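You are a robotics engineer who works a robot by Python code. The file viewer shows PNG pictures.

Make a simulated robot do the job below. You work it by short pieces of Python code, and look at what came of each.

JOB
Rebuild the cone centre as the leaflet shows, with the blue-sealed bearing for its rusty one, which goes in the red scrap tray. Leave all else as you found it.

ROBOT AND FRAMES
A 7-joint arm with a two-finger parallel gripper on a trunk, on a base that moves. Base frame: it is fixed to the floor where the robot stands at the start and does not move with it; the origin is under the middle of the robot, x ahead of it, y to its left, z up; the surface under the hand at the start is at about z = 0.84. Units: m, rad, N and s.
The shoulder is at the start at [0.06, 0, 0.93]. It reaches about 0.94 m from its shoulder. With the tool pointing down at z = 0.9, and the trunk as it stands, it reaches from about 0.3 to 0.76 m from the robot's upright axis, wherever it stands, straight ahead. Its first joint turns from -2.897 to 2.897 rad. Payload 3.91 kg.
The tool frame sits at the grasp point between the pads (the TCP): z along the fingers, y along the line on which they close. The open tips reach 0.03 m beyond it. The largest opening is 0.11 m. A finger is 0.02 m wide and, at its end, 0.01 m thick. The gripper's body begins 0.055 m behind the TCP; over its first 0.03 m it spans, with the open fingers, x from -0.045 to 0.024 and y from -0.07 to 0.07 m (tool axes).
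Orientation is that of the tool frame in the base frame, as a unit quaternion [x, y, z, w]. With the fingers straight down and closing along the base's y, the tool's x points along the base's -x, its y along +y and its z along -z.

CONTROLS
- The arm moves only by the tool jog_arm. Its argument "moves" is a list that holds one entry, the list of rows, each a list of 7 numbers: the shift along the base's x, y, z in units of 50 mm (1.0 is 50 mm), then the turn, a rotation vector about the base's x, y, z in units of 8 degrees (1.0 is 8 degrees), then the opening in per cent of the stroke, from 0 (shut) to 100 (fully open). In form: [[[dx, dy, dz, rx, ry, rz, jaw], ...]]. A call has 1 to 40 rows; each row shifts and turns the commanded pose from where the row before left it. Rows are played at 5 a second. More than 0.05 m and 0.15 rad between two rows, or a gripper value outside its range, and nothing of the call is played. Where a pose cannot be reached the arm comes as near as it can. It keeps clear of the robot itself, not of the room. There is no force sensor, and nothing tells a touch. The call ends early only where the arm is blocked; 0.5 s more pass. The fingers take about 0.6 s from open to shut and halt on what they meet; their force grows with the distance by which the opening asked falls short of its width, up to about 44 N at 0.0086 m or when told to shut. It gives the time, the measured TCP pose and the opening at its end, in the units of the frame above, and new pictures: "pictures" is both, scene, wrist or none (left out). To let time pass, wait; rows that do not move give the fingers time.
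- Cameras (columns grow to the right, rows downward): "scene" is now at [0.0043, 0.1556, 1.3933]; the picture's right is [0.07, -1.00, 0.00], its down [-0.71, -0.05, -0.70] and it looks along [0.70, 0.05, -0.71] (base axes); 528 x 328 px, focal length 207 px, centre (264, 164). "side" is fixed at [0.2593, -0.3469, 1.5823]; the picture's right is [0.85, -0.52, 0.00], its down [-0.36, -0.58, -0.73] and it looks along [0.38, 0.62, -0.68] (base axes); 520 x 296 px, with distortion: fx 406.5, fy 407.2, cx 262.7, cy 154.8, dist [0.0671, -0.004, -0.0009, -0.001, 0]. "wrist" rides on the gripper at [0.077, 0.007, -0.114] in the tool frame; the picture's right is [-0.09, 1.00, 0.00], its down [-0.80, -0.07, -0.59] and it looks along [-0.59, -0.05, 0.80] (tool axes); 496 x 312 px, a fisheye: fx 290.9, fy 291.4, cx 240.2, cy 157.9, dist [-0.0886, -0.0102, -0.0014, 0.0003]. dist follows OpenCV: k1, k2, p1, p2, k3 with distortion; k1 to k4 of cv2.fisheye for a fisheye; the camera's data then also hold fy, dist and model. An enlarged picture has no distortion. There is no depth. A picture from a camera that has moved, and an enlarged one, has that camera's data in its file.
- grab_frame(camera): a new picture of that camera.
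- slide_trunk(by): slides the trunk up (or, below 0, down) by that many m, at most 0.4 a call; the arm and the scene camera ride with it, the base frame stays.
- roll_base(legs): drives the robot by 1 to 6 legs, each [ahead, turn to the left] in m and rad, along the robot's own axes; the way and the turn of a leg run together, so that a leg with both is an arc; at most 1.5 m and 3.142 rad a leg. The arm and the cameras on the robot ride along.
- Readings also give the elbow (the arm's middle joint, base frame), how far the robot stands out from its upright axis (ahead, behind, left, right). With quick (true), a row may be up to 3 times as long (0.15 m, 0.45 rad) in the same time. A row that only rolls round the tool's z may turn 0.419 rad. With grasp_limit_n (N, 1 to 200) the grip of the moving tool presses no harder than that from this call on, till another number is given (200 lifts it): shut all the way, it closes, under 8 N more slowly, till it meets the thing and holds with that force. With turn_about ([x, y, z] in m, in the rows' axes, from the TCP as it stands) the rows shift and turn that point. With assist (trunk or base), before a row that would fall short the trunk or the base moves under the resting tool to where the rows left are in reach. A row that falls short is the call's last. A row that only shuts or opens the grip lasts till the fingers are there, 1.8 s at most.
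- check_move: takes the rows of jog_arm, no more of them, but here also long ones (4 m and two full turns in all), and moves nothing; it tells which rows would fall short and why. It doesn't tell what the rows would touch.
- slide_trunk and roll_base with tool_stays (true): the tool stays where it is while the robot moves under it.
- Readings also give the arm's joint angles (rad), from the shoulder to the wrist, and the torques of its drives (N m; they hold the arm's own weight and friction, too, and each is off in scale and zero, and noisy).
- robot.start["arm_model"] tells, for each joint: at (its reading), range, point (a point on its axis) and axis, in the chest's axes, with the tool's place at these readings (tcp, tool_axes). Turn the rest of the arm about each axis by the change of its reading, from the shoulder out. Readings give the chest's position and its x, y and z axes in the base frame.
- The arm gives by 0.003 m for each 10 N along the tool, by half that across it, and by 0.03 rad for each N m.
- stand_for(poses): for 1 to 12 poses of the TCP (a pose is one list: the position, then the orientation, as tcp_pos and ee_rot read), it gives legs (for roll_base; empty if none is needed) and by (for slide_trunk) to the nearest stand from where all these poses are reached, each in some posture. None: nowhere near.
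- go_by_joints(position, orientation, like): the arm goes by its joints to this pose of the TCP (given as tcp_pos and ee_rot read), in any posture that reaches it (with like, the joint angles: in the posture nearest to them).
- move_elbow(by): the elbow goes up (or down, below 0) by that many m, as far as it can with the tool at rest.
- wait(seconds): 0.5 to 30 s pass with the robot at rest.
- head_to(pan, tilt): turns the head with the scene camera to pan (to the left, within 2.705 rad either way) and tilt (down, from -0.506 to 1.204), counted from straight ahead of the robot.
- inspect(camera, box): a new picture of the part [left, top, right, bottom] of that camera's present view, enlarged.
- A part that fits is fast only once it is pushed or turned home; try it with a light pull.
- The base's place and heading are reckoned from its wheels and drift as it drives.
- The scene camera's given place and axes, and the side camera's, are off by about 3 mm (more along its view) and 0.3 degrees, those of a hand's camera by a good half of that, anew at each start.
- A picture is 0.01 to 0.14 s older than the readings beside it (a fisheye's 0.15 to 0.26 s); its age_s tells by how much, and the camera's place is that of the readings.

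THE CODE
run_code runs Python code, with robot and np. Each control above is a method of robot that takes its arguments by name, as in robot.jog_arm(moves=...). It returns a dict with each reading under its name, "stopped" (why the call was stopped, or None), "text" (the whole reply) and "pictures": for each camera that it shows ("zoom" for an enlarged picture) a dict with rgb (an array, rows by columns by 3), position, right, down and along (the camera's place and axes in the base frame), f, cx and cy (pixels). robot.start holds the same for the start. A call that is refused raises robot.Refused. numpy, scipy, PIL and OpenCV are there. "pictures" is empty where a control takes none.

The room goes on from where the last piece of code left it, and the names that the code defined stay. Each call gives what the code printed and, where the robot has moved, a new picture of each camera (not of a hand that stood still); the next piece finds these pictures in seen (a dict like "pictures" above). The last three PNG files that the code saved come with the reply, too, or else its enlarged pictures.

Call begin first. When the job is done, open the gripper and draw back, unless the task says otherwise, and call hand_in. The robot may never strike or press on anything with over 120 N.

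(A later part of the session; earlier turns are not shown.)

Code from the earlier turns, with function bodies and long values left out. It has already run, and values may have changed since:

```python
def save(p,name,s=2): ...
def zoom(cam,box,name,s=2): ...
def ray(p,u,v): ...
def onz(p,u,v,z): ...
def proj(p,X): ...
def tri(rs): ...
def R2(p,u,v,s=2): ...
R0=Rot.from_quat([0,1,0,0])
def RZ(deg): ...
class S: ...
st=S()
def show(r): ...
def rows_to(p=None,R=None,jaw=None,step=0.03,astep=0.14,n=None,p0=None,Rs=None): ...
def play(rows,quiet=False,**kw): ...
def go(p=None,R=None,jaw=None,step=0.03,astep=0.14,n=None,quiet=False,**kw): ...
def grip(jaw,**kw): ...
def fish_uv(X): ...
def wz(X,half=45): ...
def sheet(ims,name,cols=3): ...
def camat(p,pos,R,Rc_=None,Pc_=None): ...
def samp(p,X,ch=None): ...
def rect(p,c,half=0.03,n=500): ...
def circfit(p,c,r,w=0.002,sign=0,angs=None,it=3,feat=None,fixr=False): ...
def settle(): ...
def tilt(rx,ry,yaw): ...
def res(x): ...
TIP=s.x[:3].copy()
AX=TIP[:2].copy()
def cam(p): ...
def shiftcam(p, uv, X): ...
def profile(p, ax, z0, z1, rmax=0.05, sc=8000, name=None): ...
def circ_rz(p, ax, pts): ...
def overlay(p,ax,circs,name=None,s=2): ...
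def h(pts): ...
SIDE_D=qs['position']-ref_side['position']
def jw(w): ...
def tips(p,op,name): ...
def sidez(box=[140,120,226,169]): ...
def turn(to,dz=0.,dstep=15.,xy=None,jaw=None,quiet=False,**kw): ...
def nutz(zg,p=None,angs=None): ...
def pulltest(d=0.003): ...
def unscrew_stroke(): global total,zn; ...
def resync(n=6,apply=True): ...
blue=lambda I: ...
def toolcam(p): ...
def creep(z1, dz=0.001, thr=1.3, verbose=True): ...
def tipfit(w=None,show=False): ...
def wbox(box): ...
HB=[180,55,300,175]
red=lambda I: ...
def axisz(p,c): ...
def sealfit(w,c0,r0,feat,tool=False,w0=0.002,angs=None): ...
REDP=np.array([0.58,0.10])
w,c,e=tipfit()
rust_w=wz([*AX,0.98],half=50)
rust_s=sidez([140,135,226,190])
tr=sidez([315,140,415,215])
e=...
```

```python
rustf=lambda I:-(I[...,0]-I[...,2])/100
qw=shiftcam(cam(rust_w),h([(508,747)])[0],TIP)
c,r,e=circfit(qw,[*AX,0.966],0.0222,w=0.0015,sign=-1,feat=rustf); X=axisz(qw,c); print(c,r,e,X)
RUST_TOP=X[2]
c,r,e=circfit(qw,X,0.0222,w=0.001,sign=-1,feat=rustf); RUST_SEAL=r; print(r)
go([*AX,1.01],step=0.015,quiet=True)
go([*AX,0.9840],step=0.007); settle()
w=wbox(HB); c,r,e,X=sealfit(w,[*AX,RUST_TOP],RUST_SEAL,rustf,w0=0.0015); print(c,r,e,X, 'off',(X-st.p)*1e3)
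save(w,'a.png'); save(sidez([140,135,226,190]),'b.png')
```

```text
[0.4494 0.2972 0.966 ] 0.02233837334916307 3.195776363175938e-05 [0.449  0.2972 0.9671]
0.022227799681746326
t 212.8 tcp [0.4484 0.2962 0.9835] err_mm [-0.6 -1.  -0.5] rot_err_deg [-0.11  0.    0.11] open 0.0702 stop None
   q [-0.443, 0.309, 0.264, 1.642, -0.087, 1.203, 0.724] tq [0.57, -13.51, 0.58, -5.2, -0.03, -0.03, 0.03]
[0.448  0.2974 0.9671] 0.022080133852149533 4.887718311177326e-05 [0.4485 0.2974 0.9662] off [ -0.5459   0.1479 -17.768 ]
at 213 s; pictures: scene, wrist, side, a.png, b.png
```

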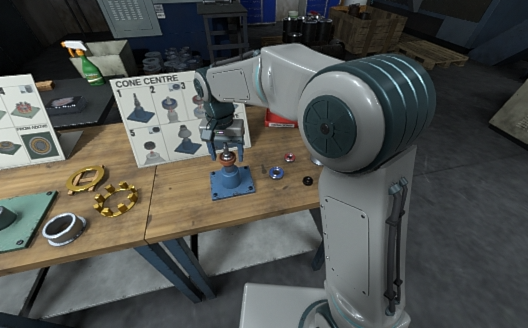

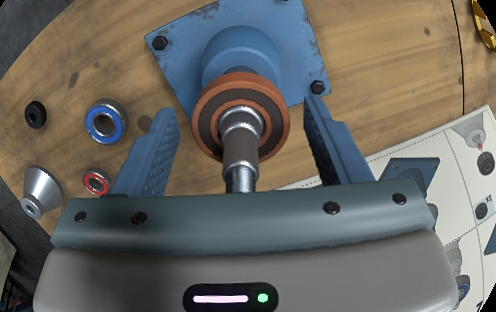

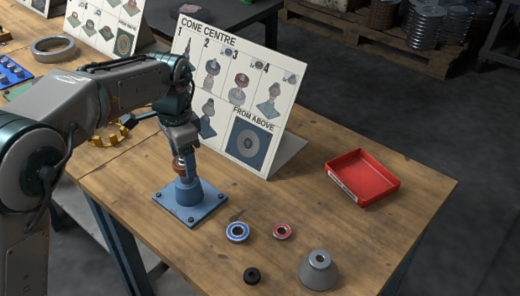

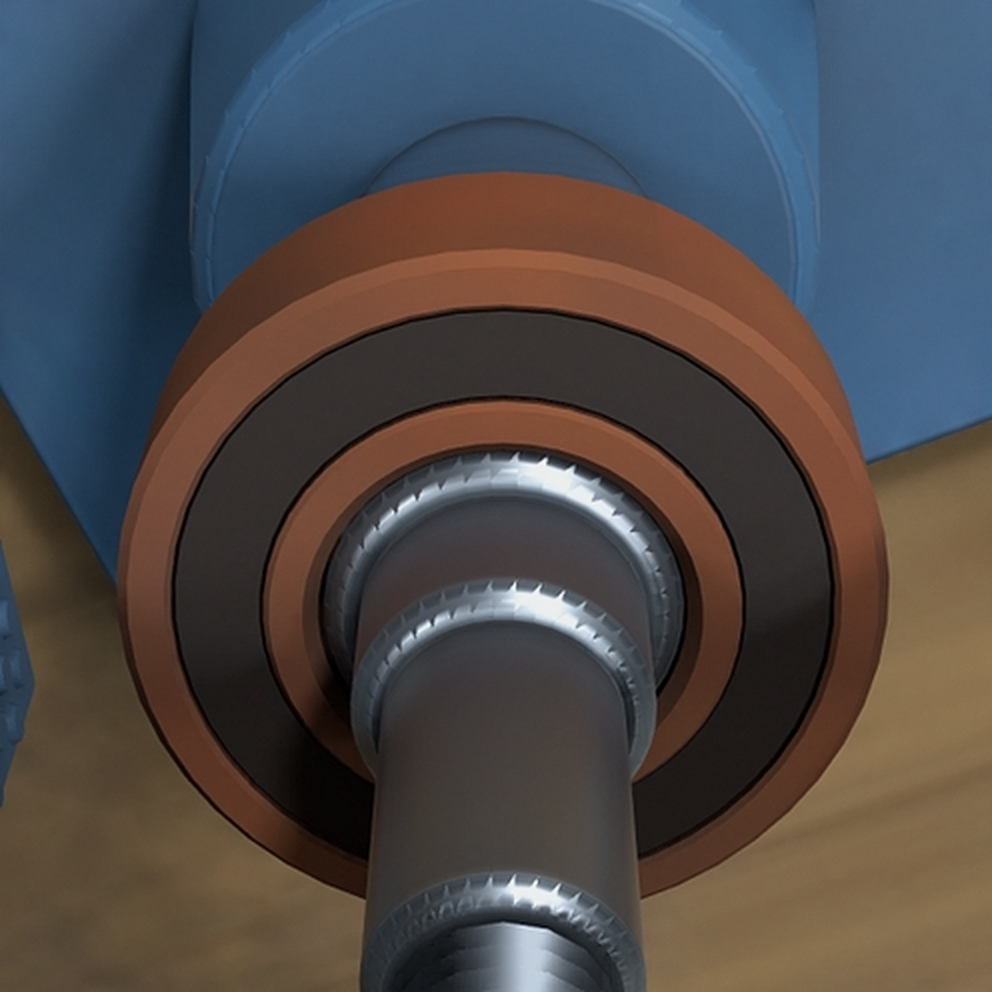

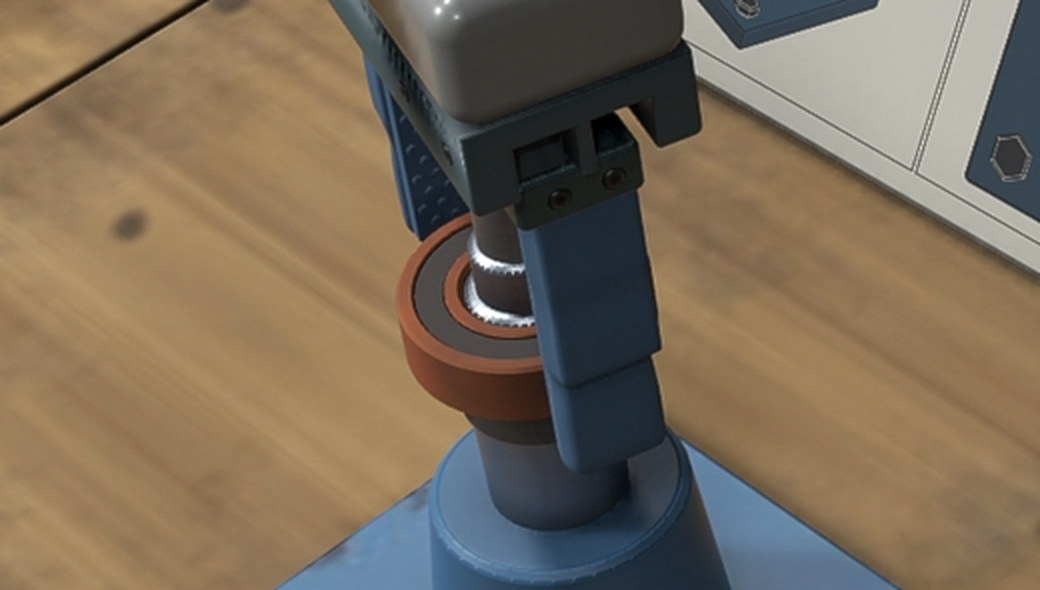

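```python
go([0.4486,0.2973,0.9836],quiet=True)
grip(0,grasp_limit_n=30); settle()
r0=wbox(HB); c,r,e,X=sealfit(r0,[0,0,-0.0175],RUST_SEAL,rustf,tool=True,w0=0.0015); print('in hand',X*1e3,e); RUST_IN0=X
for k in range(4): go(st.p+[0,0,0.002])
settle()
r1=wbox(HB); c,r,e,X=sealfit(r1,[0,0,-0.0175],RUST_SEAL,rustf,tool=True,w0=0.0015); print('in hand',X*1e3,e)
sheet([r0['rgb'],r1['rgb']],'a.png',cols=2)
```

```text
t 215.1 tcp [0.4483 0.2961 0.9839] err_mm [-0.3 -1.2  0.3] rot_err_deg [-0.11  0.    0.11] open 0.0514 stop None
   q [-0.445, 0.309, 0.264, 1.644, -0.087, 1.203, 0.726] tq [0.53, -13.08, 0.74, -5.35, 0.09, -0.01, 0.05]
in hand [  0.3535  -0.1333 -17.43  ] 5.97708442823669e-05
t 216.3 tcp [0.4477 0.2965 0.9856] err_mm [-0.9 -0.8  0. ] rot_err_deg [-0.11  0.    0.11] open 0.0514 stop None
   q [-0.445, 0.309, 0.264, 1.641, -0.087, 1.206, 0.726] tq [0.53, -14.53, 0.56, -5.57, -0.03, -0.02, 0.02]
t 216.8 tcp [0.447  0.2965 0.9864] err_mm [-1.6 -0.8 -1.2] rot_err_deg [-0.11  0.    0.11] open 0.0514 stop None
   q [-0.445, 0.307, 0.264, 1.635, -0.087, 1.213, 0.726] tq [0.5, -14.71, 0.75, -5.9, 0.05, -0.1, 0.06]
t 217.5 tcp [0.4483 0.2965 0.9891] err_mm [-0.3 -0.8 -0.5] rot_err_deg [-0.11  0.    0.11] open 0.0514 stop None
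   q [-0.443, 0.304, 0.264, 1.635, -0.086, 1.215, 0.724] tq [0.57, -14.0, 0.39, -6.07, -0.19, 0.06, 0.1]
t 218.0 tcp [0.4481 0.2957 0.99  ] err_mm [-0.5 -1.6 -1.6] rot_err_deg [-0.11  0.    0.11] open 0.0514 stop None
   q [-0.445, 0.304, 0.264, 1.628, -0.086, 1.222, 0.726] tq [0.59, -14.49, 0.62, -5.69, -0.04, -0.01, 0.06]
in hand [  0.2998  -0.0994 -17.3025] 4.9882052476423605e-05
at 219 s; pictures: scene, wrist, side, a.png
```

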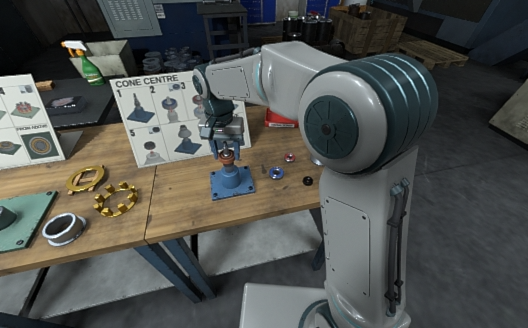

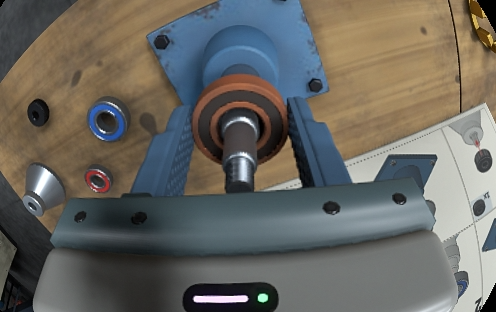

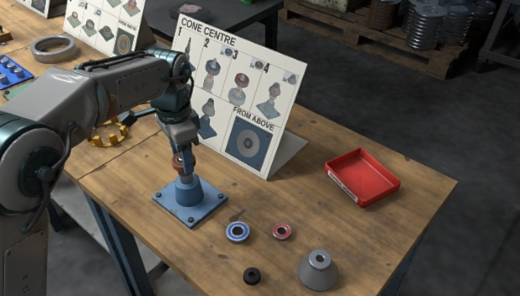

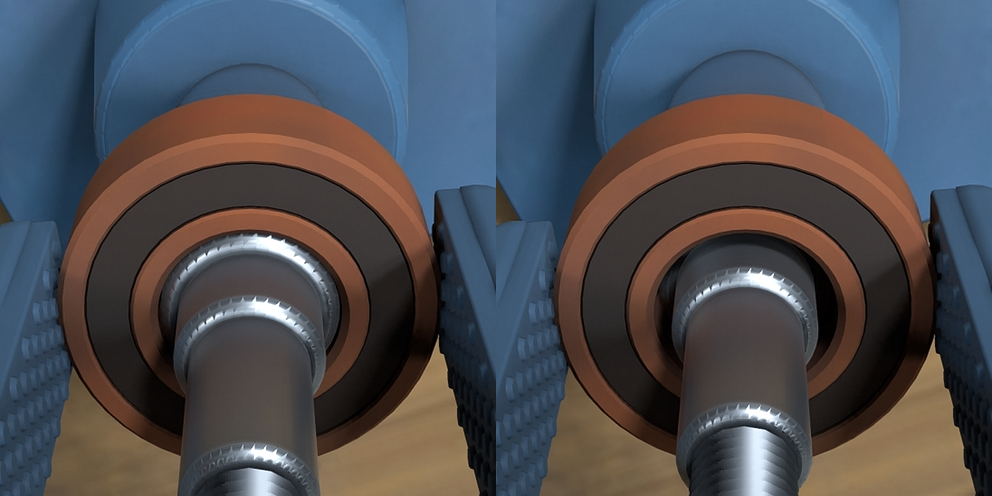

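```python
go([st.p[0],st.p[1],1.003],step=0.002,quiet=True); settle(); rust_ref=wbox(HB)
go([st.p[0],st.p[1],1.02],step=0.004,quiet=True)
go([st.p[0],st.p[1],1.08],step=0.008)
RP=np.array([0.67,0.09])
go([0.50,0.17,1.08],step=0.02,quiet=True)
bare=sidez([140,135,226,190]); save(bare,'a.png')
go([0.60,0.10,1.04],step=0.025,quiet=True)
go([*RP,0.96],step=0.025,quiet=True)
go([*RP,0.90],step=0.02,quiet=True)
go([*RP,0.878],step=0.006); settle()
print(creep(0.868,thr=1.2))
```

```text
t 224.0 tcp [0.4479 0.2953 1.0802] err_mm [-0.7 -2.   0.2] rot_err_deg [-0.11  0.    0.11] open 0.0514 stop None
   q [-0.447, 0.274, 0.267, 1.415, -0.075, 1.464, 0.712] tq [0.24, -13.53, 0.74, -5.69, -0.07, 0.03, 0.09]
t 231.2 tcp [0.6706 0.0881 0.8798] err_mm [ 0.6 -1.9  1.8] rot_err_deg [-0.11  0.    0.11] open 0.0514 stop None
   q [-0.07, 0.728, 0.129, 1.258, -0.098, 1.161, 0.206] tq [0.26, -20.9, 0.75, -5.51, 0.03, 0.07, 0.05]
0.877 meas 0.8775 dv 0.0 [0.5, -20.79, 0.61, -5.56, -0.01, -0.03, 0.07]
0.876 meas 0.8765 dv -0.19 [0.65, -21.63, 0.52, -5.33, -0.02, -0.05, 0.08]
0.875 meas 0.875 dv -0.03 [0.29, -20.94, 0.62, -5.61, -0.05, -0.05, 0.09]
0.874 meas 0.8741 dv 0.03 [0.49, -20.86, 0.58, -5.6, -0.02, -0.04, 0.06]
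0.873 meas 0.874 dv 0.48 [0.69, -20.44, 0.74, -5.36, -0.01, -0.04, 0.06]
0.872 meas 0.8726 dv 0.03 [0.55, -21.04, 0.76, -5.51, -0.01, -0.06, 0.06]
0.871 meas 0.8713 dv 0.55 [1.09, -20.82, 0.79, -5.1, 0.05, 0.03, 0.05]
0.87 meas 0.8713 dv 2.13 [0.68, -18.75, 0.68, -4.55, 0.11, -0.08, 0.01]
True
at 235 s; pictures: scene, wrist, side, a.png
```

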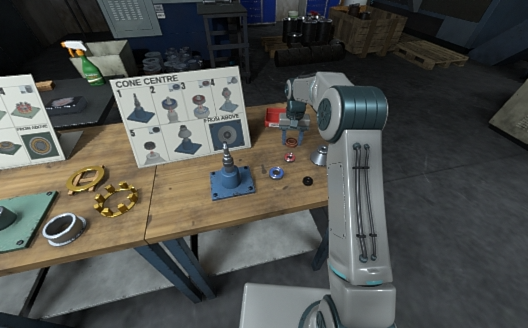

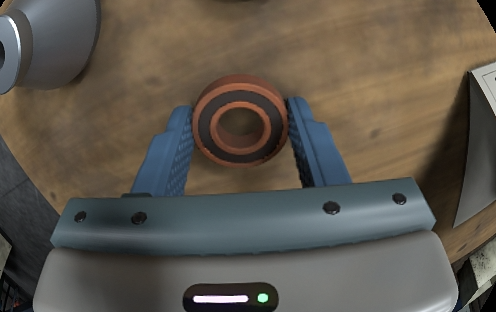

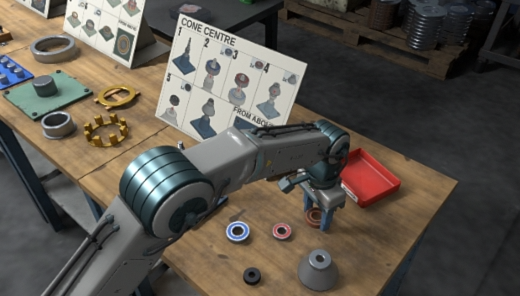

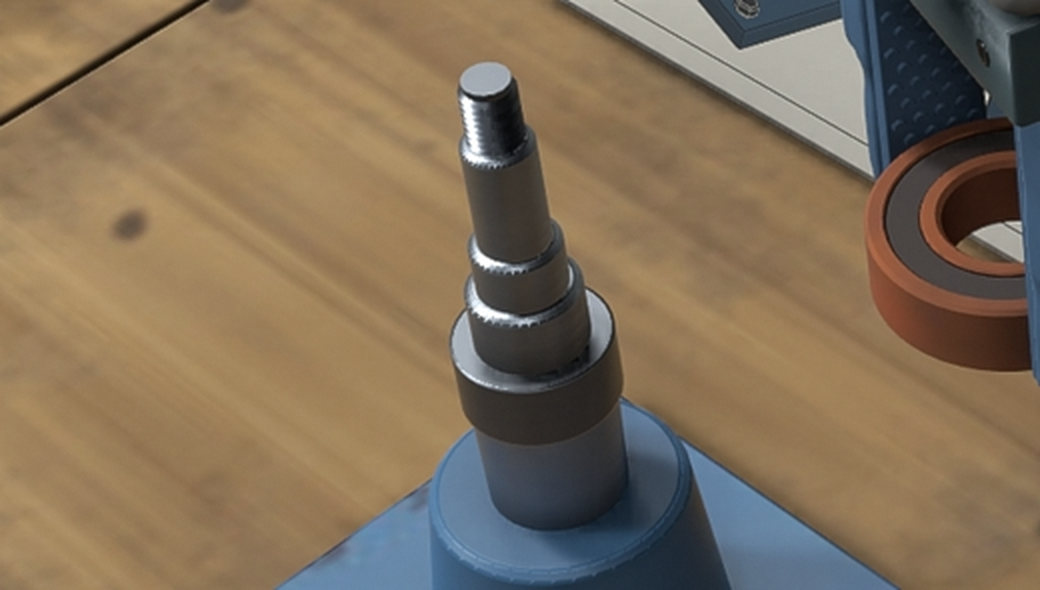

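```python
TAB=0.8388
go(st.p+[0,0,0.001],quiet=True)
grip(jw(0.072))
go([*RP,0.91],step=0.012,quiet=True)
RT=tilt(0,-25,0)
go([RP[0]-0.022,RP[1],0.905],RT,astep=0.08); settle()
w=wz([*RP,0.854],half=60); c,r,e,X=sealfit(w,[*RP,TAB+0.015],RUST_SEAL,rustf,w0=0.003); print(c,r,e,X)
save(w,'a.png',1); RC=c
print(robot.check_move(moves=[rows_to([0.825,0.13,0.93],n=1)+rows_to([0.825,0.13,0.872],p0=np.array([0.825,0.13,0.93]),n=1)])['text'])
```

```text
t 236.5 tcp [0.6695 0.0889 0.8699] err_mm [-0.5 -1.1 -1.1] rot_err_deg [-0.    0.    0.11] open 0.0725 stop None
   q [-0.07, 0.733, 0.129, 1.272, -0.096, 1.141, 0.206] tq [0.35, -20.37, 0.53, -5.31, -0.04, 0.03, 0.11]
t 239.4 tcp [0.647  0.0878 0.9059] err_mm [-1.  -2.2  0.9] rot_err_deg [ 0.11 -0.18  0.02] open 0.0725 stop None
   q [-0.124, 0.443, 0.065, 1.726, -0.195, 0.546, 0.323] tq [0.58, -15.91, 0.27, -5.61, -0.1, -0.26, 0.06]
[0.6701 0.09   0.8538] 0.022178337777613303 3.9955426637218114e-05 [0.6704 0.0899 0.8535]
every row is in reach
at 240 s; pictures: scene, wrist, side, a.png
```

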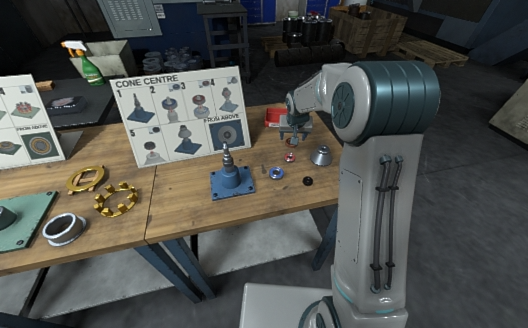

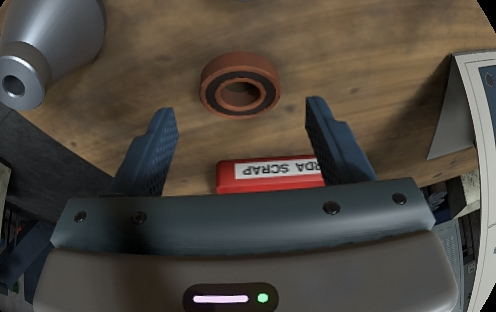

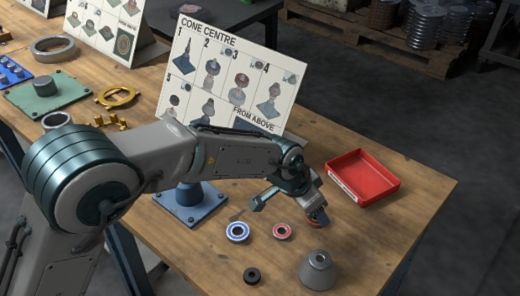

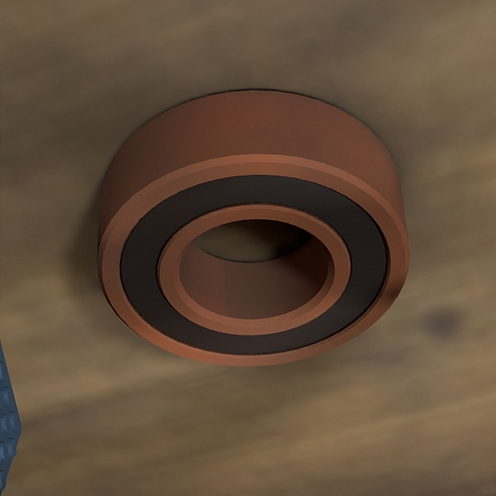

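```python
go([RC[0]-0.0095,RC[1],0.8728],step=0.007)
grip(0,grasp_limit_n=30)
go([st.p[0],st.p[1],0.93],step=0.012,quiet=True)
go([0.825,0.125,0.93],step=0.018); settle()
save(sidez([290,120,420,215]),'a.png')
save(wbox([140,20,340,200]),'b.png',1.5)
```

```text
t 241.3 tcp [0.6617 0.089  0.8738] err_mm [ 1.1 -1.   1. ] rot_err_deg [ 0.11 -0.07  0.02] open 0.0725 stop None
   q [-0.133, 0.515, 0.052, 1.712, -0.208, 0.49, 0.333] tq [0.58, -17.78, 0.16, -4.95, -0.11, -0.35, 0.1]
t 242.6 tcp [0.6618 0.0893 0.8737] err_mm [ 1.2 -0.7  0.9] rot_err_deg [ 0.09 -0.18  0.14] open 0.0511 stop None
   q [-0.134, 0.515, 0.051, 1.71, -0.208, 0.49, 0.335] tq [0.67, -17.22, 0.12, -4.83, -0.05, -0.36, 0.03]
t 246.5 tcp [0.8228 0.1236 0.9301] err_mm [-2.2 -1.4  0.1] rot_err_deg [ 0.09 -0.07  0.14] open 0.0511 stop None
   q [-0.154, 0.976, 0.082, 0.693, -0.168, 1.047, 0.236] tq [0.62, -24.92, 0.26, -5.99, -0.15, -0.44, 0.09]
at 247 s; pictures: scene, wrist, side, a.png, b.png
```

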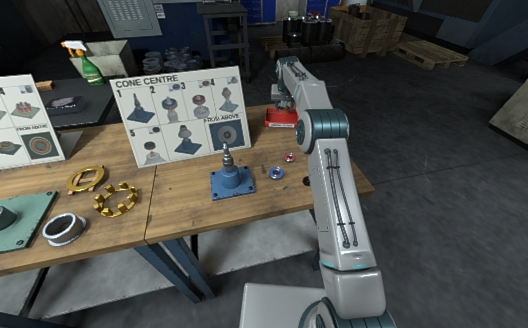

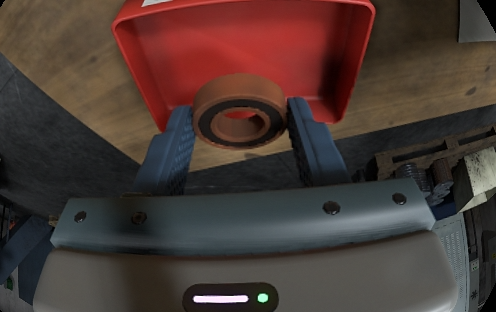

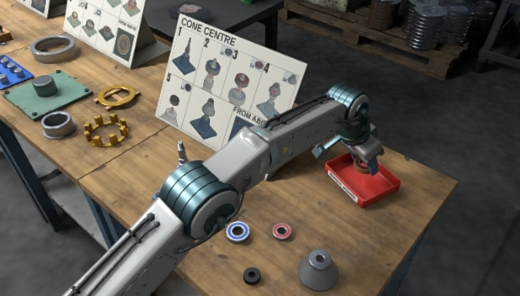

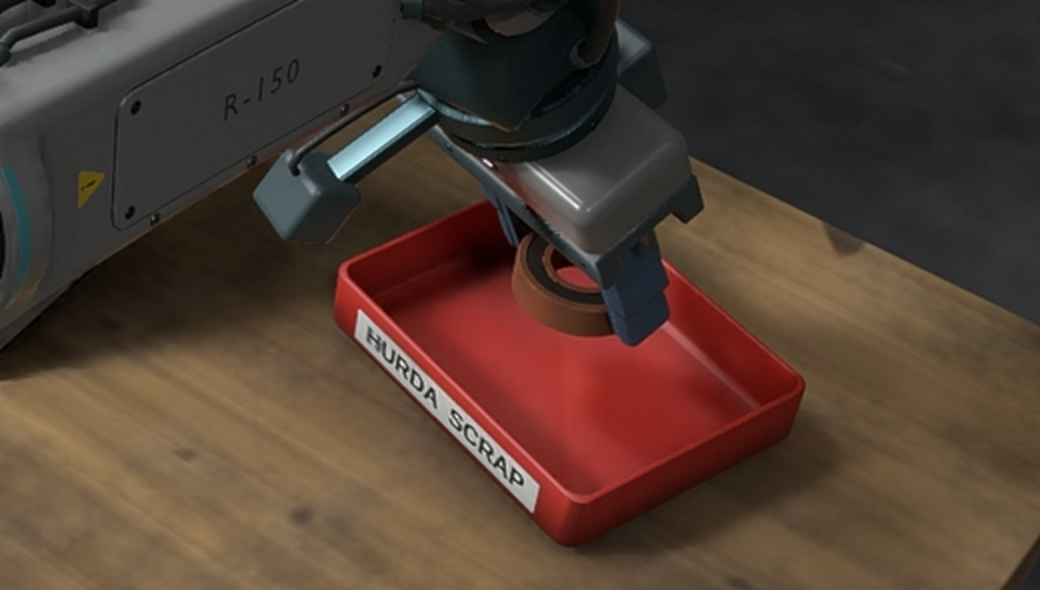

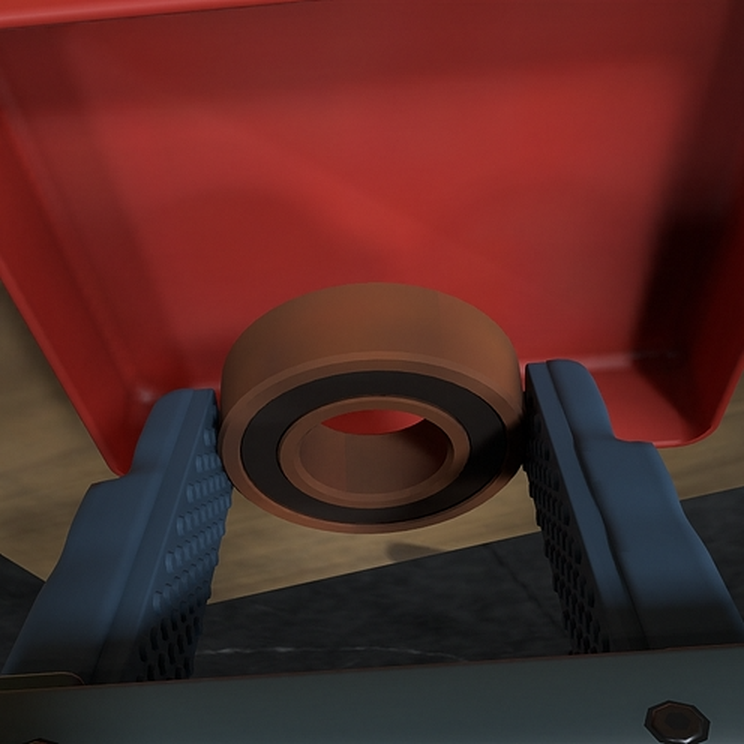

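```python
go([0.825,0.127,0.895],step=0.01,quiet=True)
go([0.825,0.127,0.883],step=0.004); settle()
print(creep(0.871,thr=1.6))
save(sidez([290,120,420,215]),'a.png')
```

```text
t 249.3 tcp [0.8232 0.1262 0.883 ] err_mm [-1.8 -0.8 -0. ] rot_err_deg [ 0.09 -0.07  0.14] open 0.0511 stop None
   q [-0.155, 0.991, 0.073, 0.792, -0.171, 0.93, 0.253] tq [0.78, -25.37, 0.29, -6.09, -0.09, -0.38, 0.04]
0.882 meas 0.8827 dv 0.0 [0.76, -24.76, 0.45, -6.4, -0.1, -0.45, 0.04]
0.881 meas 0.881 dv 0.23 [1.03, -24.7, 0.4, -6.2, -0.08, -0.44, 0.03]
0.88 meas 0.8805 dv 0.09 [0.56, -24.67, 0.21, -6.24, -0.11, -0.47, 0.07]
0.879 meas 0.8806 dv -0.02 [0.53, -25.0, 0.23, -6.16, -0.08, -0.47, 0.06]
0.878 meas 0.8787 dv -0.01 [0.72, -24.66, 0.28, -6.32, -0.14, -0.43, 0.06]
0.877 meas 0.8775 dv 0.2 [0.59, -25.05, 0.26, -5.91, -0.11, -0.41, 0.07]
0.876 meas 0.8775 dv 0.51 [0.48, -24.11, 0.28, -6.07, -0.1, -0.46, 0.1]
0.875 meas 0.877 dv 1.91 [0.43, -23.35, 0.15, -5.05, -0.06, -0.2, 0.08]
True
at 254 s; pictures: scene, wrist, side, a.png
```

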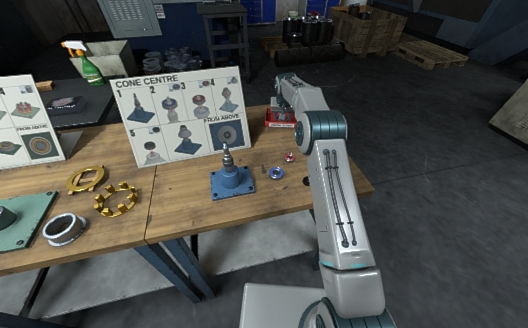

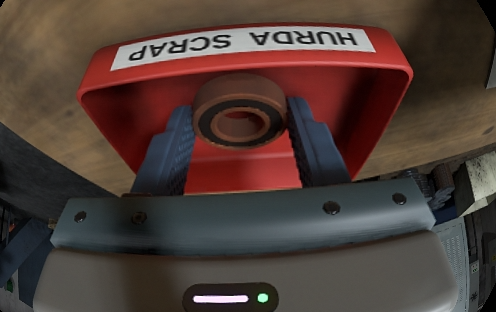

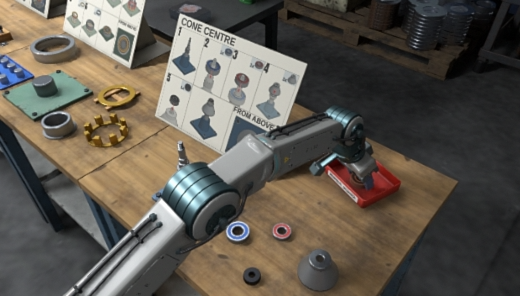

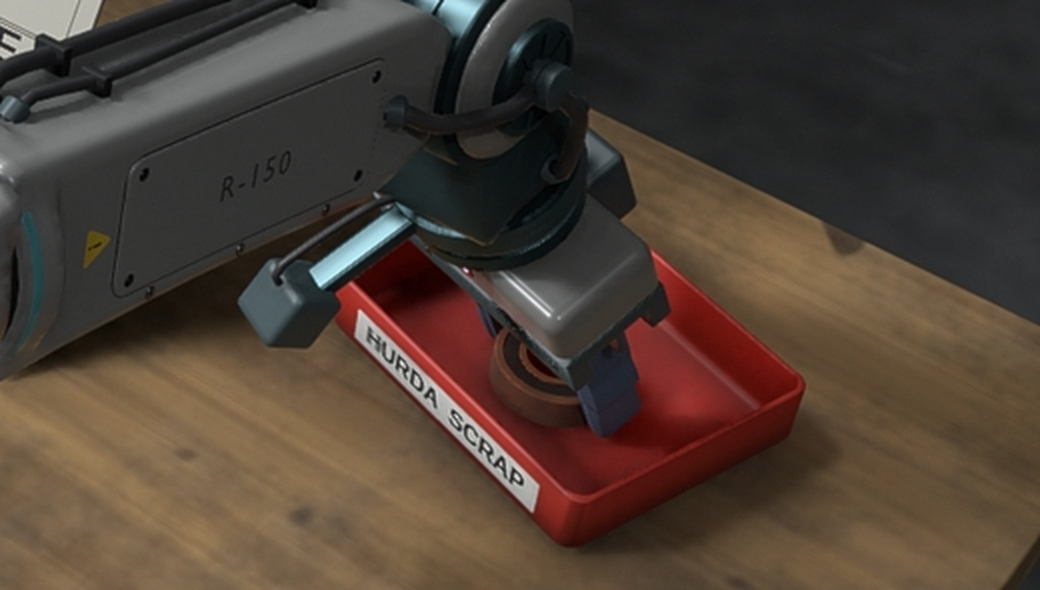

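```python
go(st.p+[0,0,0.001],quiet=True)
grip(jw(0.068))
go([0.815,0.127,0.94],step=0.012,quiet=True)
go([0.62,0.12,0.97],step=0.03,quiet=True)
BP=np.array([0.4982,0.1476])
go([0.52,0.12,0.97],R0,jaw=jw(0.072),astep=0.08,quiet=True)
resync(6)
save(sidez([290,120,420,215]),'a.png')
go([*BP,0.93],quiet=True)
go([*BP,0.895],step=0.01); settle()
w=wz([*BP,0.854],half=60); c,r,e,X=sealfit(w,[*BP,TAB+0.015],0.0220,blue,w0=0.003); print(c,r,e,X); save(w,'b.png',1)
```

```text
t 255.1 tcp [0.8238 0.1265 0.8764] err_mm [-1.2 -0.5  0.4] rot_err_deg [ 0.11 -0.18  0.02] open 0.068 stop None
   q [-0.157, 0.991, 0.07, 0.813, -0.173, 0.911, 0.258] tq [0.76, -23.66, 0.16, -5.92, -0.09, -0.24, 0.04]
resync [-1.65 -0.4   1.55] +- [0.21 0.13 0.26]
t 265.6 tcp [0.4977 0.1463 0.8955] err_mm [-0.5 -1.3  0.5] rot_err_deg [ 0.11 -0.11  0.  ] open 0.0724 stop None
   q [-0.225, 0.328, 0.115, 1.883, -0.045, 0.932, 0.361] tq [0.51, -13.01, 0.32, -4.95, -0.03, -0.03, 0.06]
[0.4974 0.1481 0.8538] 0.022157314735328677 0.00017924220843416362 [0.4968 0.1482 0.8549]
at 266 s; pictures: scene, wrist, side, a.png, b.png
```

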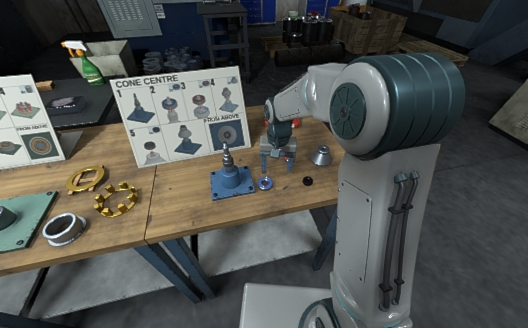

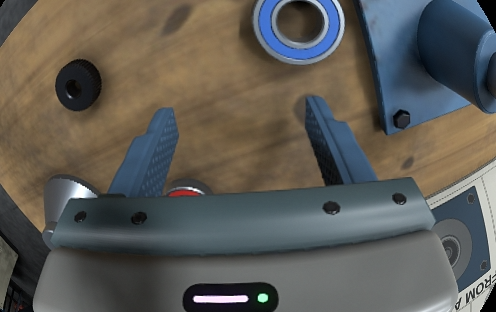

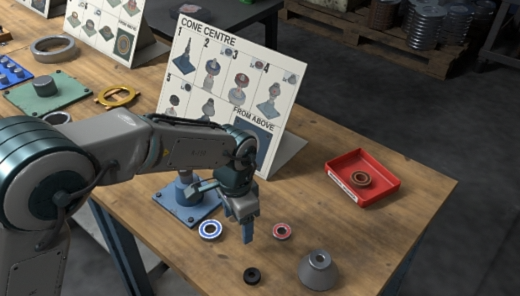

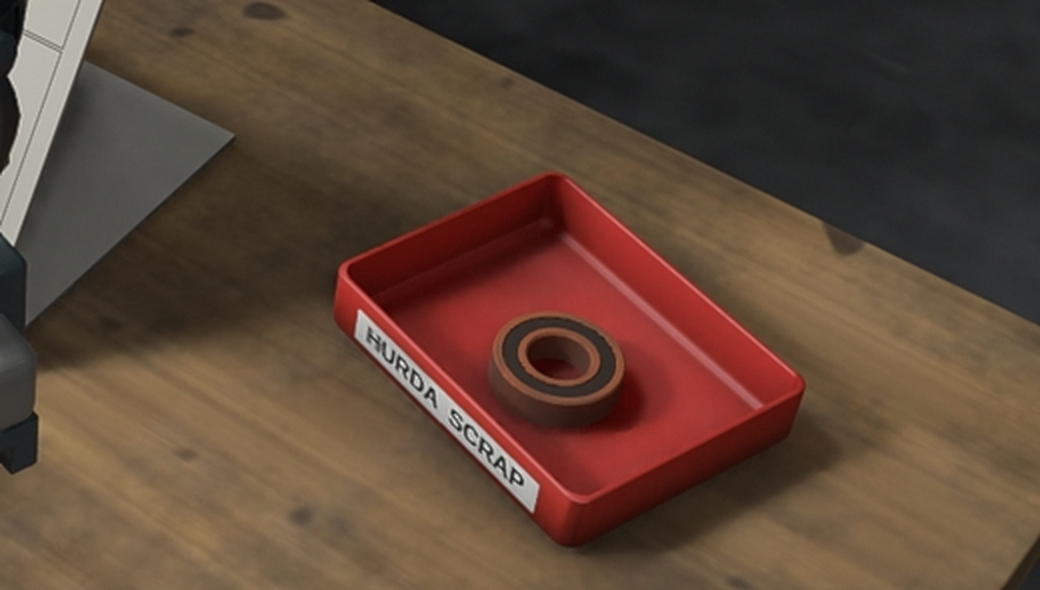

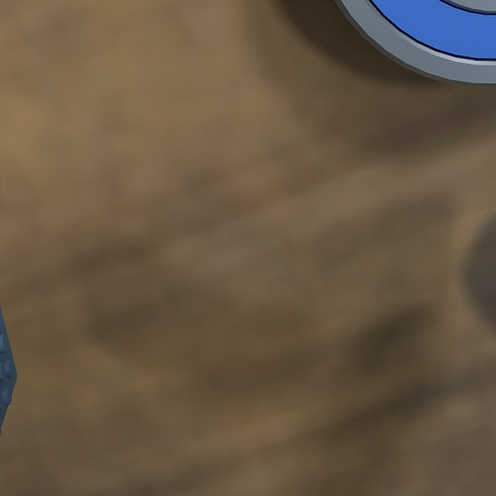

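```python
go([0.50,0.13,0.96],step=0.015); settle()
ps=sidez([140,170,350,296]); save(ps,'a.png')
g=onz(robot.start['pictures']['side']|{'position':robot.start['pictures']['side']['position']+SIDE_D},210,227,TAB+0.015); print(g)
w=wz(g,half=60); c,r,e,X=sealfit(w,g,0.0220,blue,w0=0.005); print(c,r,e,X)
overlay(cam(w),c[:2],[(r,c[2])],'b.png')
robot.wait(seconds=3)
w2=wz(g,half=60); print(sealfit(w2,c,0.0220,blue,w0=0.005))
zoom('scene',[195,130,345,205],'c.png');
```

```text
t 267.6 tcp [0.4993 0.1271 0.9596] err_mm [-0.7 -2.9 -0.4] rot_err_deg [ 0.11 -0.11  0.  ] open 0.0724 stop None
   q [-0.19, 0.246, 0.108, 1.796, -0.028, 1.1, 0.307] tq [0.67, -12.47, 0.32, -5.19, 0.05, 0.0, 0.04]
[0.4485 0.1878 0.8538]
[0.4474 0.1843 0.8538] 0.022042241006715067 2.8741832398902073e-05 [0.4474 0.1842 0.8542]
(array([0.4475, 0.1843, 0.8538]), np.float64(0.02205299619794857), 3.292834531763364e-05, array([0.4474, 0.1842, 0.8543]))
at 271 s; pictures: scene, wrist, side, a.png, b.png, c.png
```

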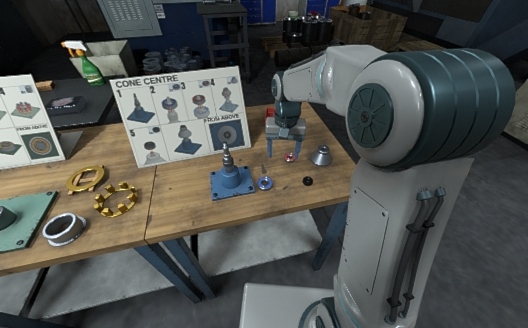

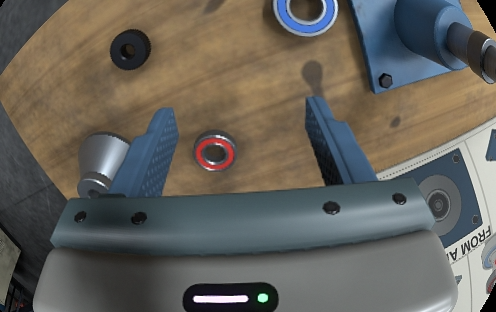

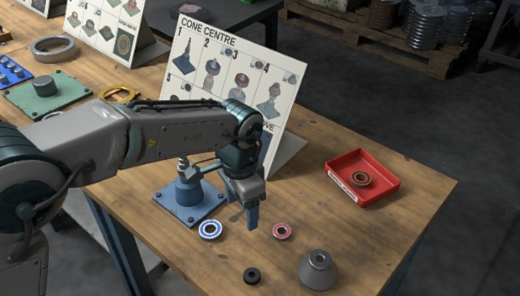

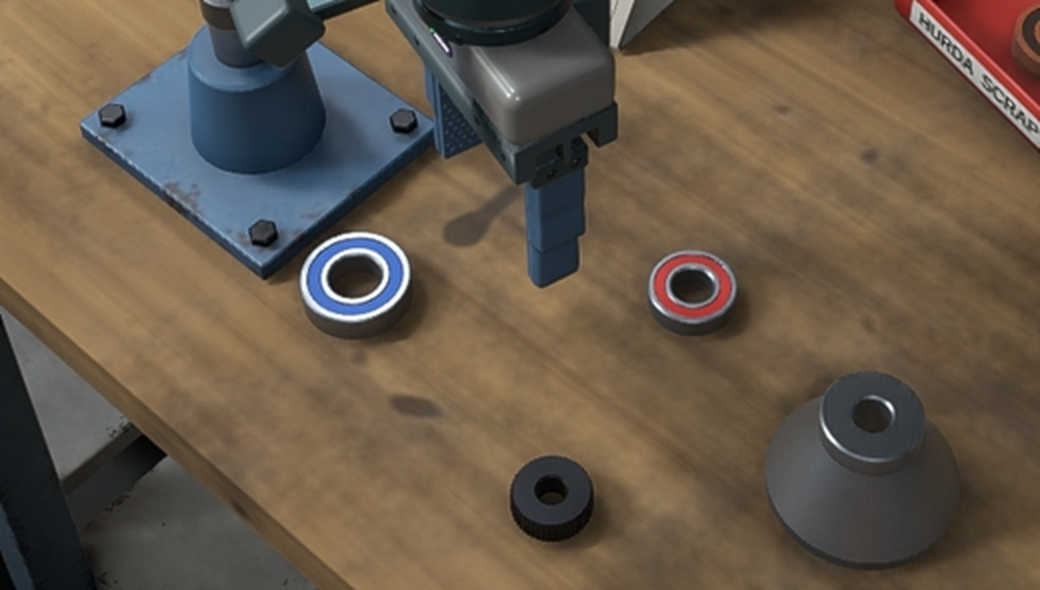

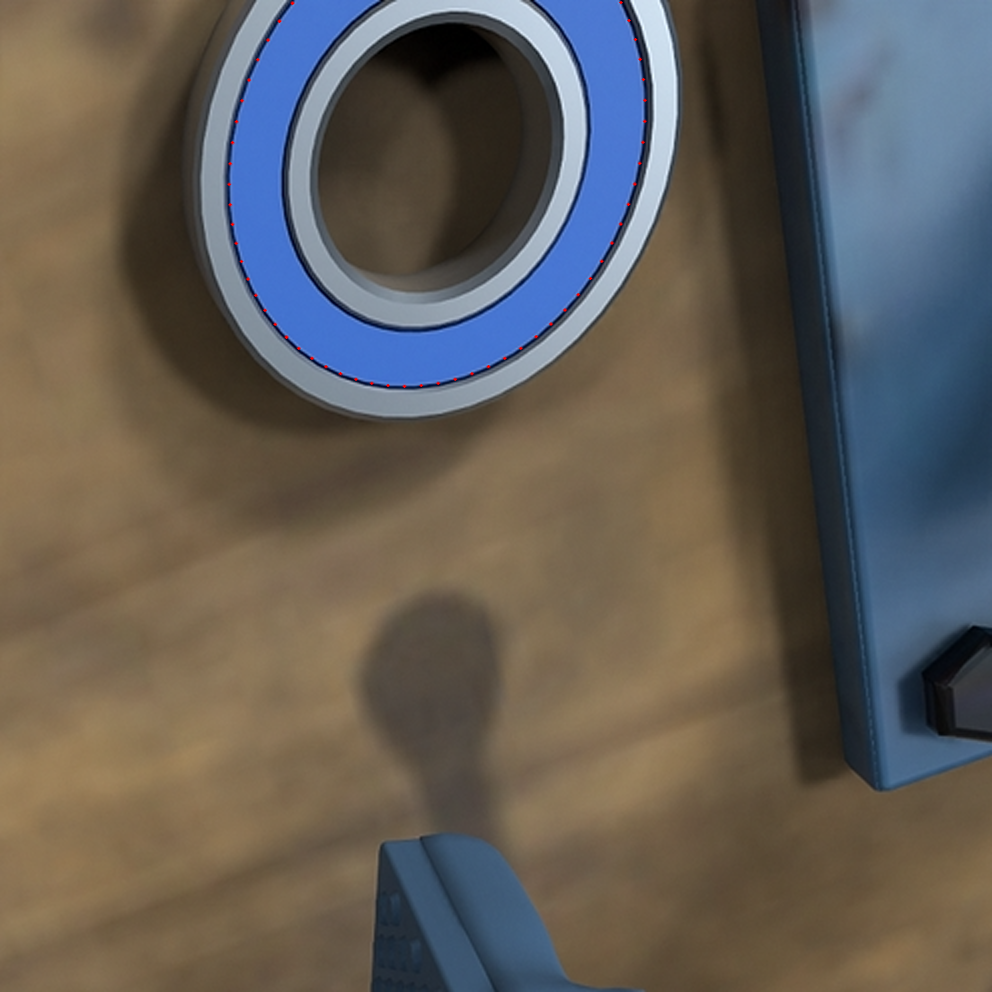

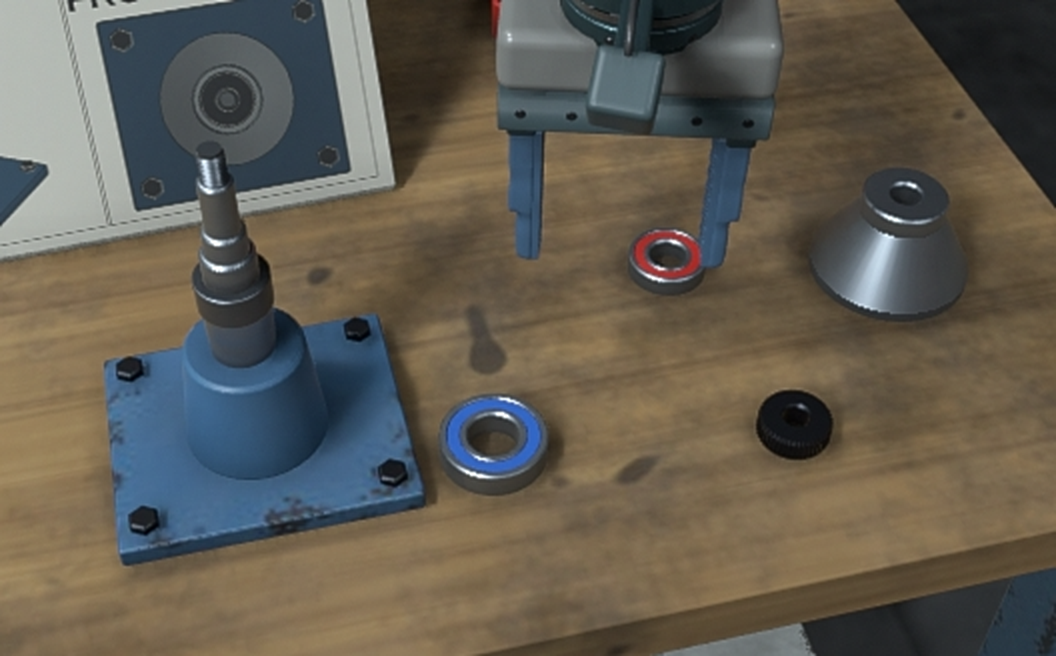

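```python
BP=c[:2].copy()
go([0.48,0.14,1.02],quiet=True)
st.yaw=0; turn(107.3,dstep=15,quiet=True)
go([*BP,1.02],step=0.015,quiet=True)
go([*BP,0.93],step=0.012); settle()
w=wz([*BP,0.854],half=60); c,r,e,X=sealfit(w,[*BP,TAB+0.015],0.0220,blue,w0=0.003); print(c,r,e,X); save(w,'a.png',1)
zoom('scene',[185,95,335,205],'b.png');
```

```text
t 277.5 tcp [0.4475 0.1839 0.9289] err_mm [ 0.1 -0.4 -1.1] rot_err_deg [ 0.14  0.18 -0.21] open 0.0724 stop None
   q [-0.147, 0.218, 0.335, 1.941, -0.08, 0.997, -1.351] tq [0.47, -11.95, 0.58, -4.8, -0.04, -0.03, 0.06]
[0.4477 0.1837 0.8538] 0.02202263659610838 2.0127529307072123e-05 [0.4477 0.1836 0.854 ]
at 278 s; pictures: scene, wrist, side, a.png, b.png
```

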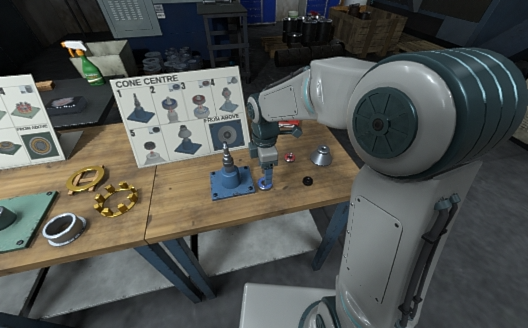

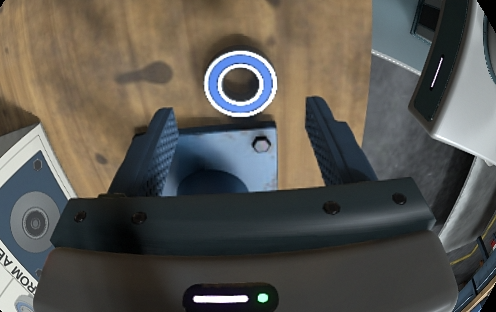

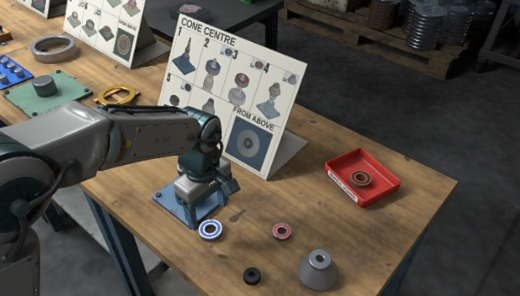

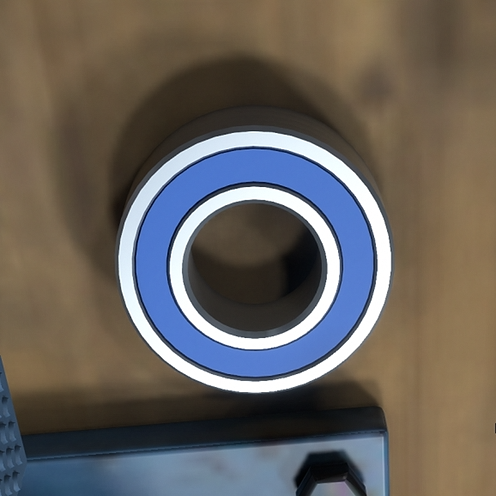

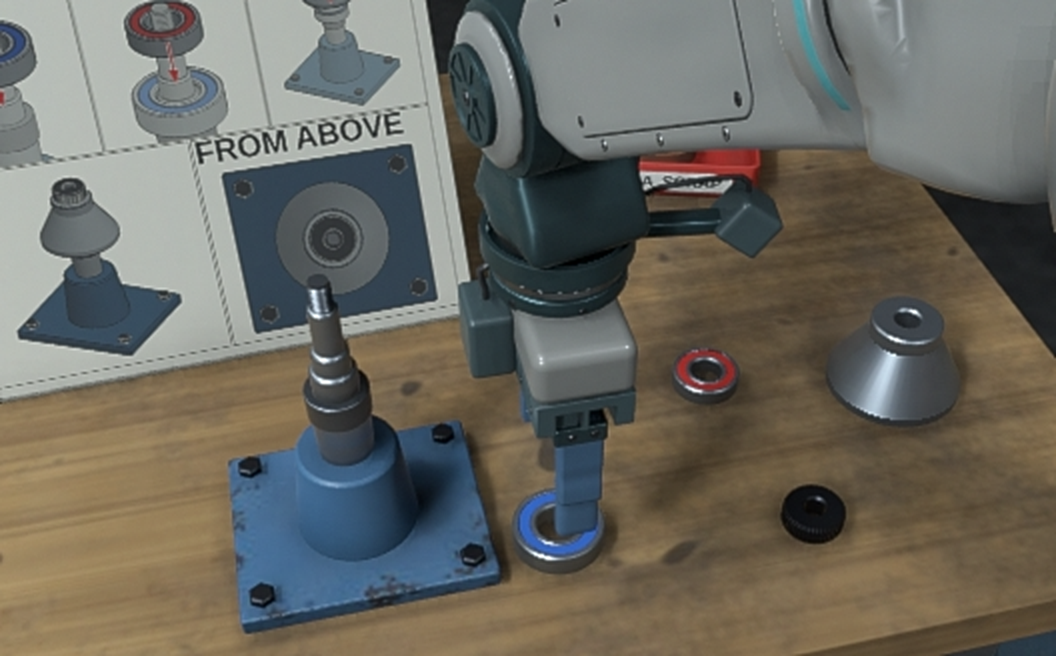

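```python
BLUE_SEAL=0.0220
go([c[0],c[1],0.89],step=0.01,quiet=True); settle()
w=wz([*BP,0.854],half=60); c2,r,e,X=sealfit(w,[*c[:2],TAB+0.015],BLUE_SEAL,blue,w0=0.003); print(c2,r,e,X)
assert e<1e-4 and np.linalg.norm(c2[:2]-c[:2])<0.003
go([c2[0],c2[1],0.8718],step=0.005); settle()
w=wbox(HB); c3,r,e,X=sealfit(w,[0,0,-0.018],BLUE_SEAL,blue,tool=True); print('before grip',X*1e3,e)
assert e<1e-4 and np.linalg.norm(X[:2])<0.002
grip(0,grasp_limit_n=30); settle()
w=wbox(HB); c3,r,e,X=sealfit(w,[0,0,-0.018],BLUE_SEAL,blue,tool=True); print('gripped',X*1e3,e)
go([st.p[0],st.p[1],0.89],step=0.005,quiet=True)
go([st.p[0],st.p[1],1.085],step=0.02); settle()
w=wbox(HB); c3,r,e,X=sealfit(w,[0,0,-0.018],BLUE_SEAL,blue,tool=True); print('lifted',X*1e3,e); save(w,'a.png',1)
```

```text
[0.4475 0.1839 0.8538] 0.02202140720205881 1.894728746949098e-05 [0.4475 0.1838 0.8539]
t 281.5 tcp [0.4488 0.1822 0.8712] err_mm [ 1.3 -1.7 -0.6] rot_err_deg [ 0.07  0.09 -0.21] open 0.0724 stop None
   q [-0.161, 0.302, 0.323, 2.021, -0.124, 0.84, -1.318] tq [0.23, -11.98, 0.69, -4.93, 0.04, 0.05, 0.12]
before grip [  0.1277   0.8523 -17.6293] 2.0201411132368674e-05
t 283.2 tcp [0.4484 0.1819 0.8722] err_mm [ 0.9 -2.   0.4] rot_err_deg [ 0.07  0.09 -0.21] open 0.0514 stop None
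   q [-0.161, 0.302, 0.323, 2.019, -0.124, 0.841, -1.318] tq [0.33, -11.75, 0.75, -4.56, -0.07, 0.09, 0.1]
gripped [ -0.0304  -0.1963 -17.6285] 1.992791283243235e-05
t 287.4 tcp [0.448  0.1819 1.0856] err_mm [ 0.5 -2.   0.6] rot_err_deg [ 0.07  0.09 -0.21] open 0.0514 stop None
   q [-0.127, 0.11, 0.346, 1.613, -0.035, 1.428, -1.395] tq [0.18, -10.19, 0.33, -5.57, -0.02, -0.03, 0.06]
lifted [ -0.0293  -0.1997 -17.6336] 1.9874945505631708e-05
at 288 s; pictures: scene, wrist, side, a.png
```

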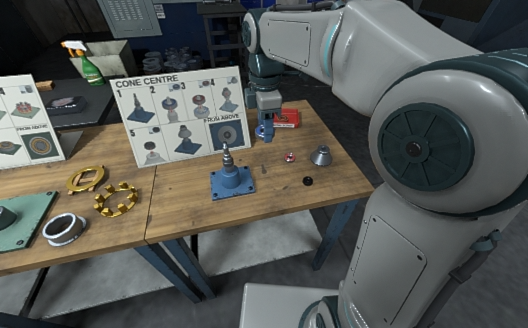

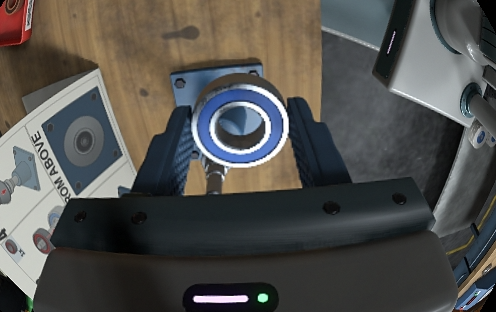

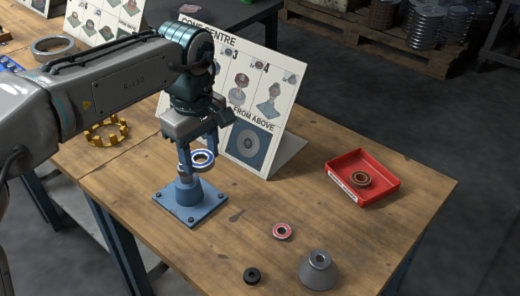

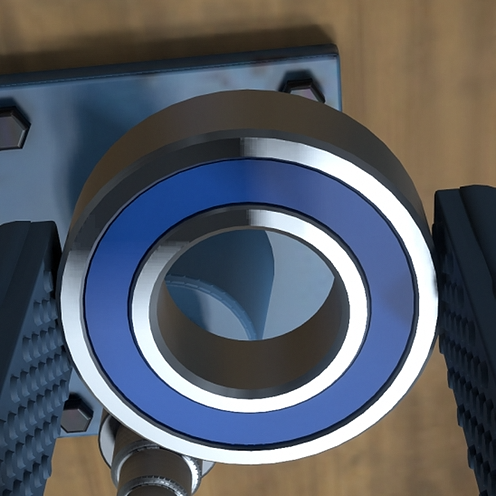

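```python
BLUE_IN=X.copy()
go([*AX,1.085],step=0.02,quiet=True)
turn(-120,dstep=15,quiet=True)
resync(6)
go([*AX,1.062],step=0.006); settle()
def overlay_held(p,inhand,circs,name):
    # circles (r, z below the part's top) of the held part, as the tally has it
    c=st.p+(st.R*R0.inv()).apply(inhand)
    return overlay(p,c[:2],[(r,c[2]-d) for r,d in circs],name)
overlay_held(sidez([140,120,226,185]),BLUE_IN,[(0.022,0),(0.026,0.014)],'a.png')
save(wbox([175,55,305,185]),'b.png')
```

```text
resync [ 1.37  0.91 -0.59] +- [0.15 0.36 0.24]
t 297.5 tcp [0.4481 0.2946 1.0618] err_mm [-0.9 -2.6 -0.2] rot_err_deg [-0.2  -0.11  0.1 ] open 0.0514 stop None
   q [-0.724, 0.269, -0.094, 1.47, 0.024, 1.405, 2.723] tq [1.06, -14.57, -0.23, -5.87, 0.02, -0.06, 0.04]
at 298 s; pictures: scene, wrist, side, a.png, b.png
```

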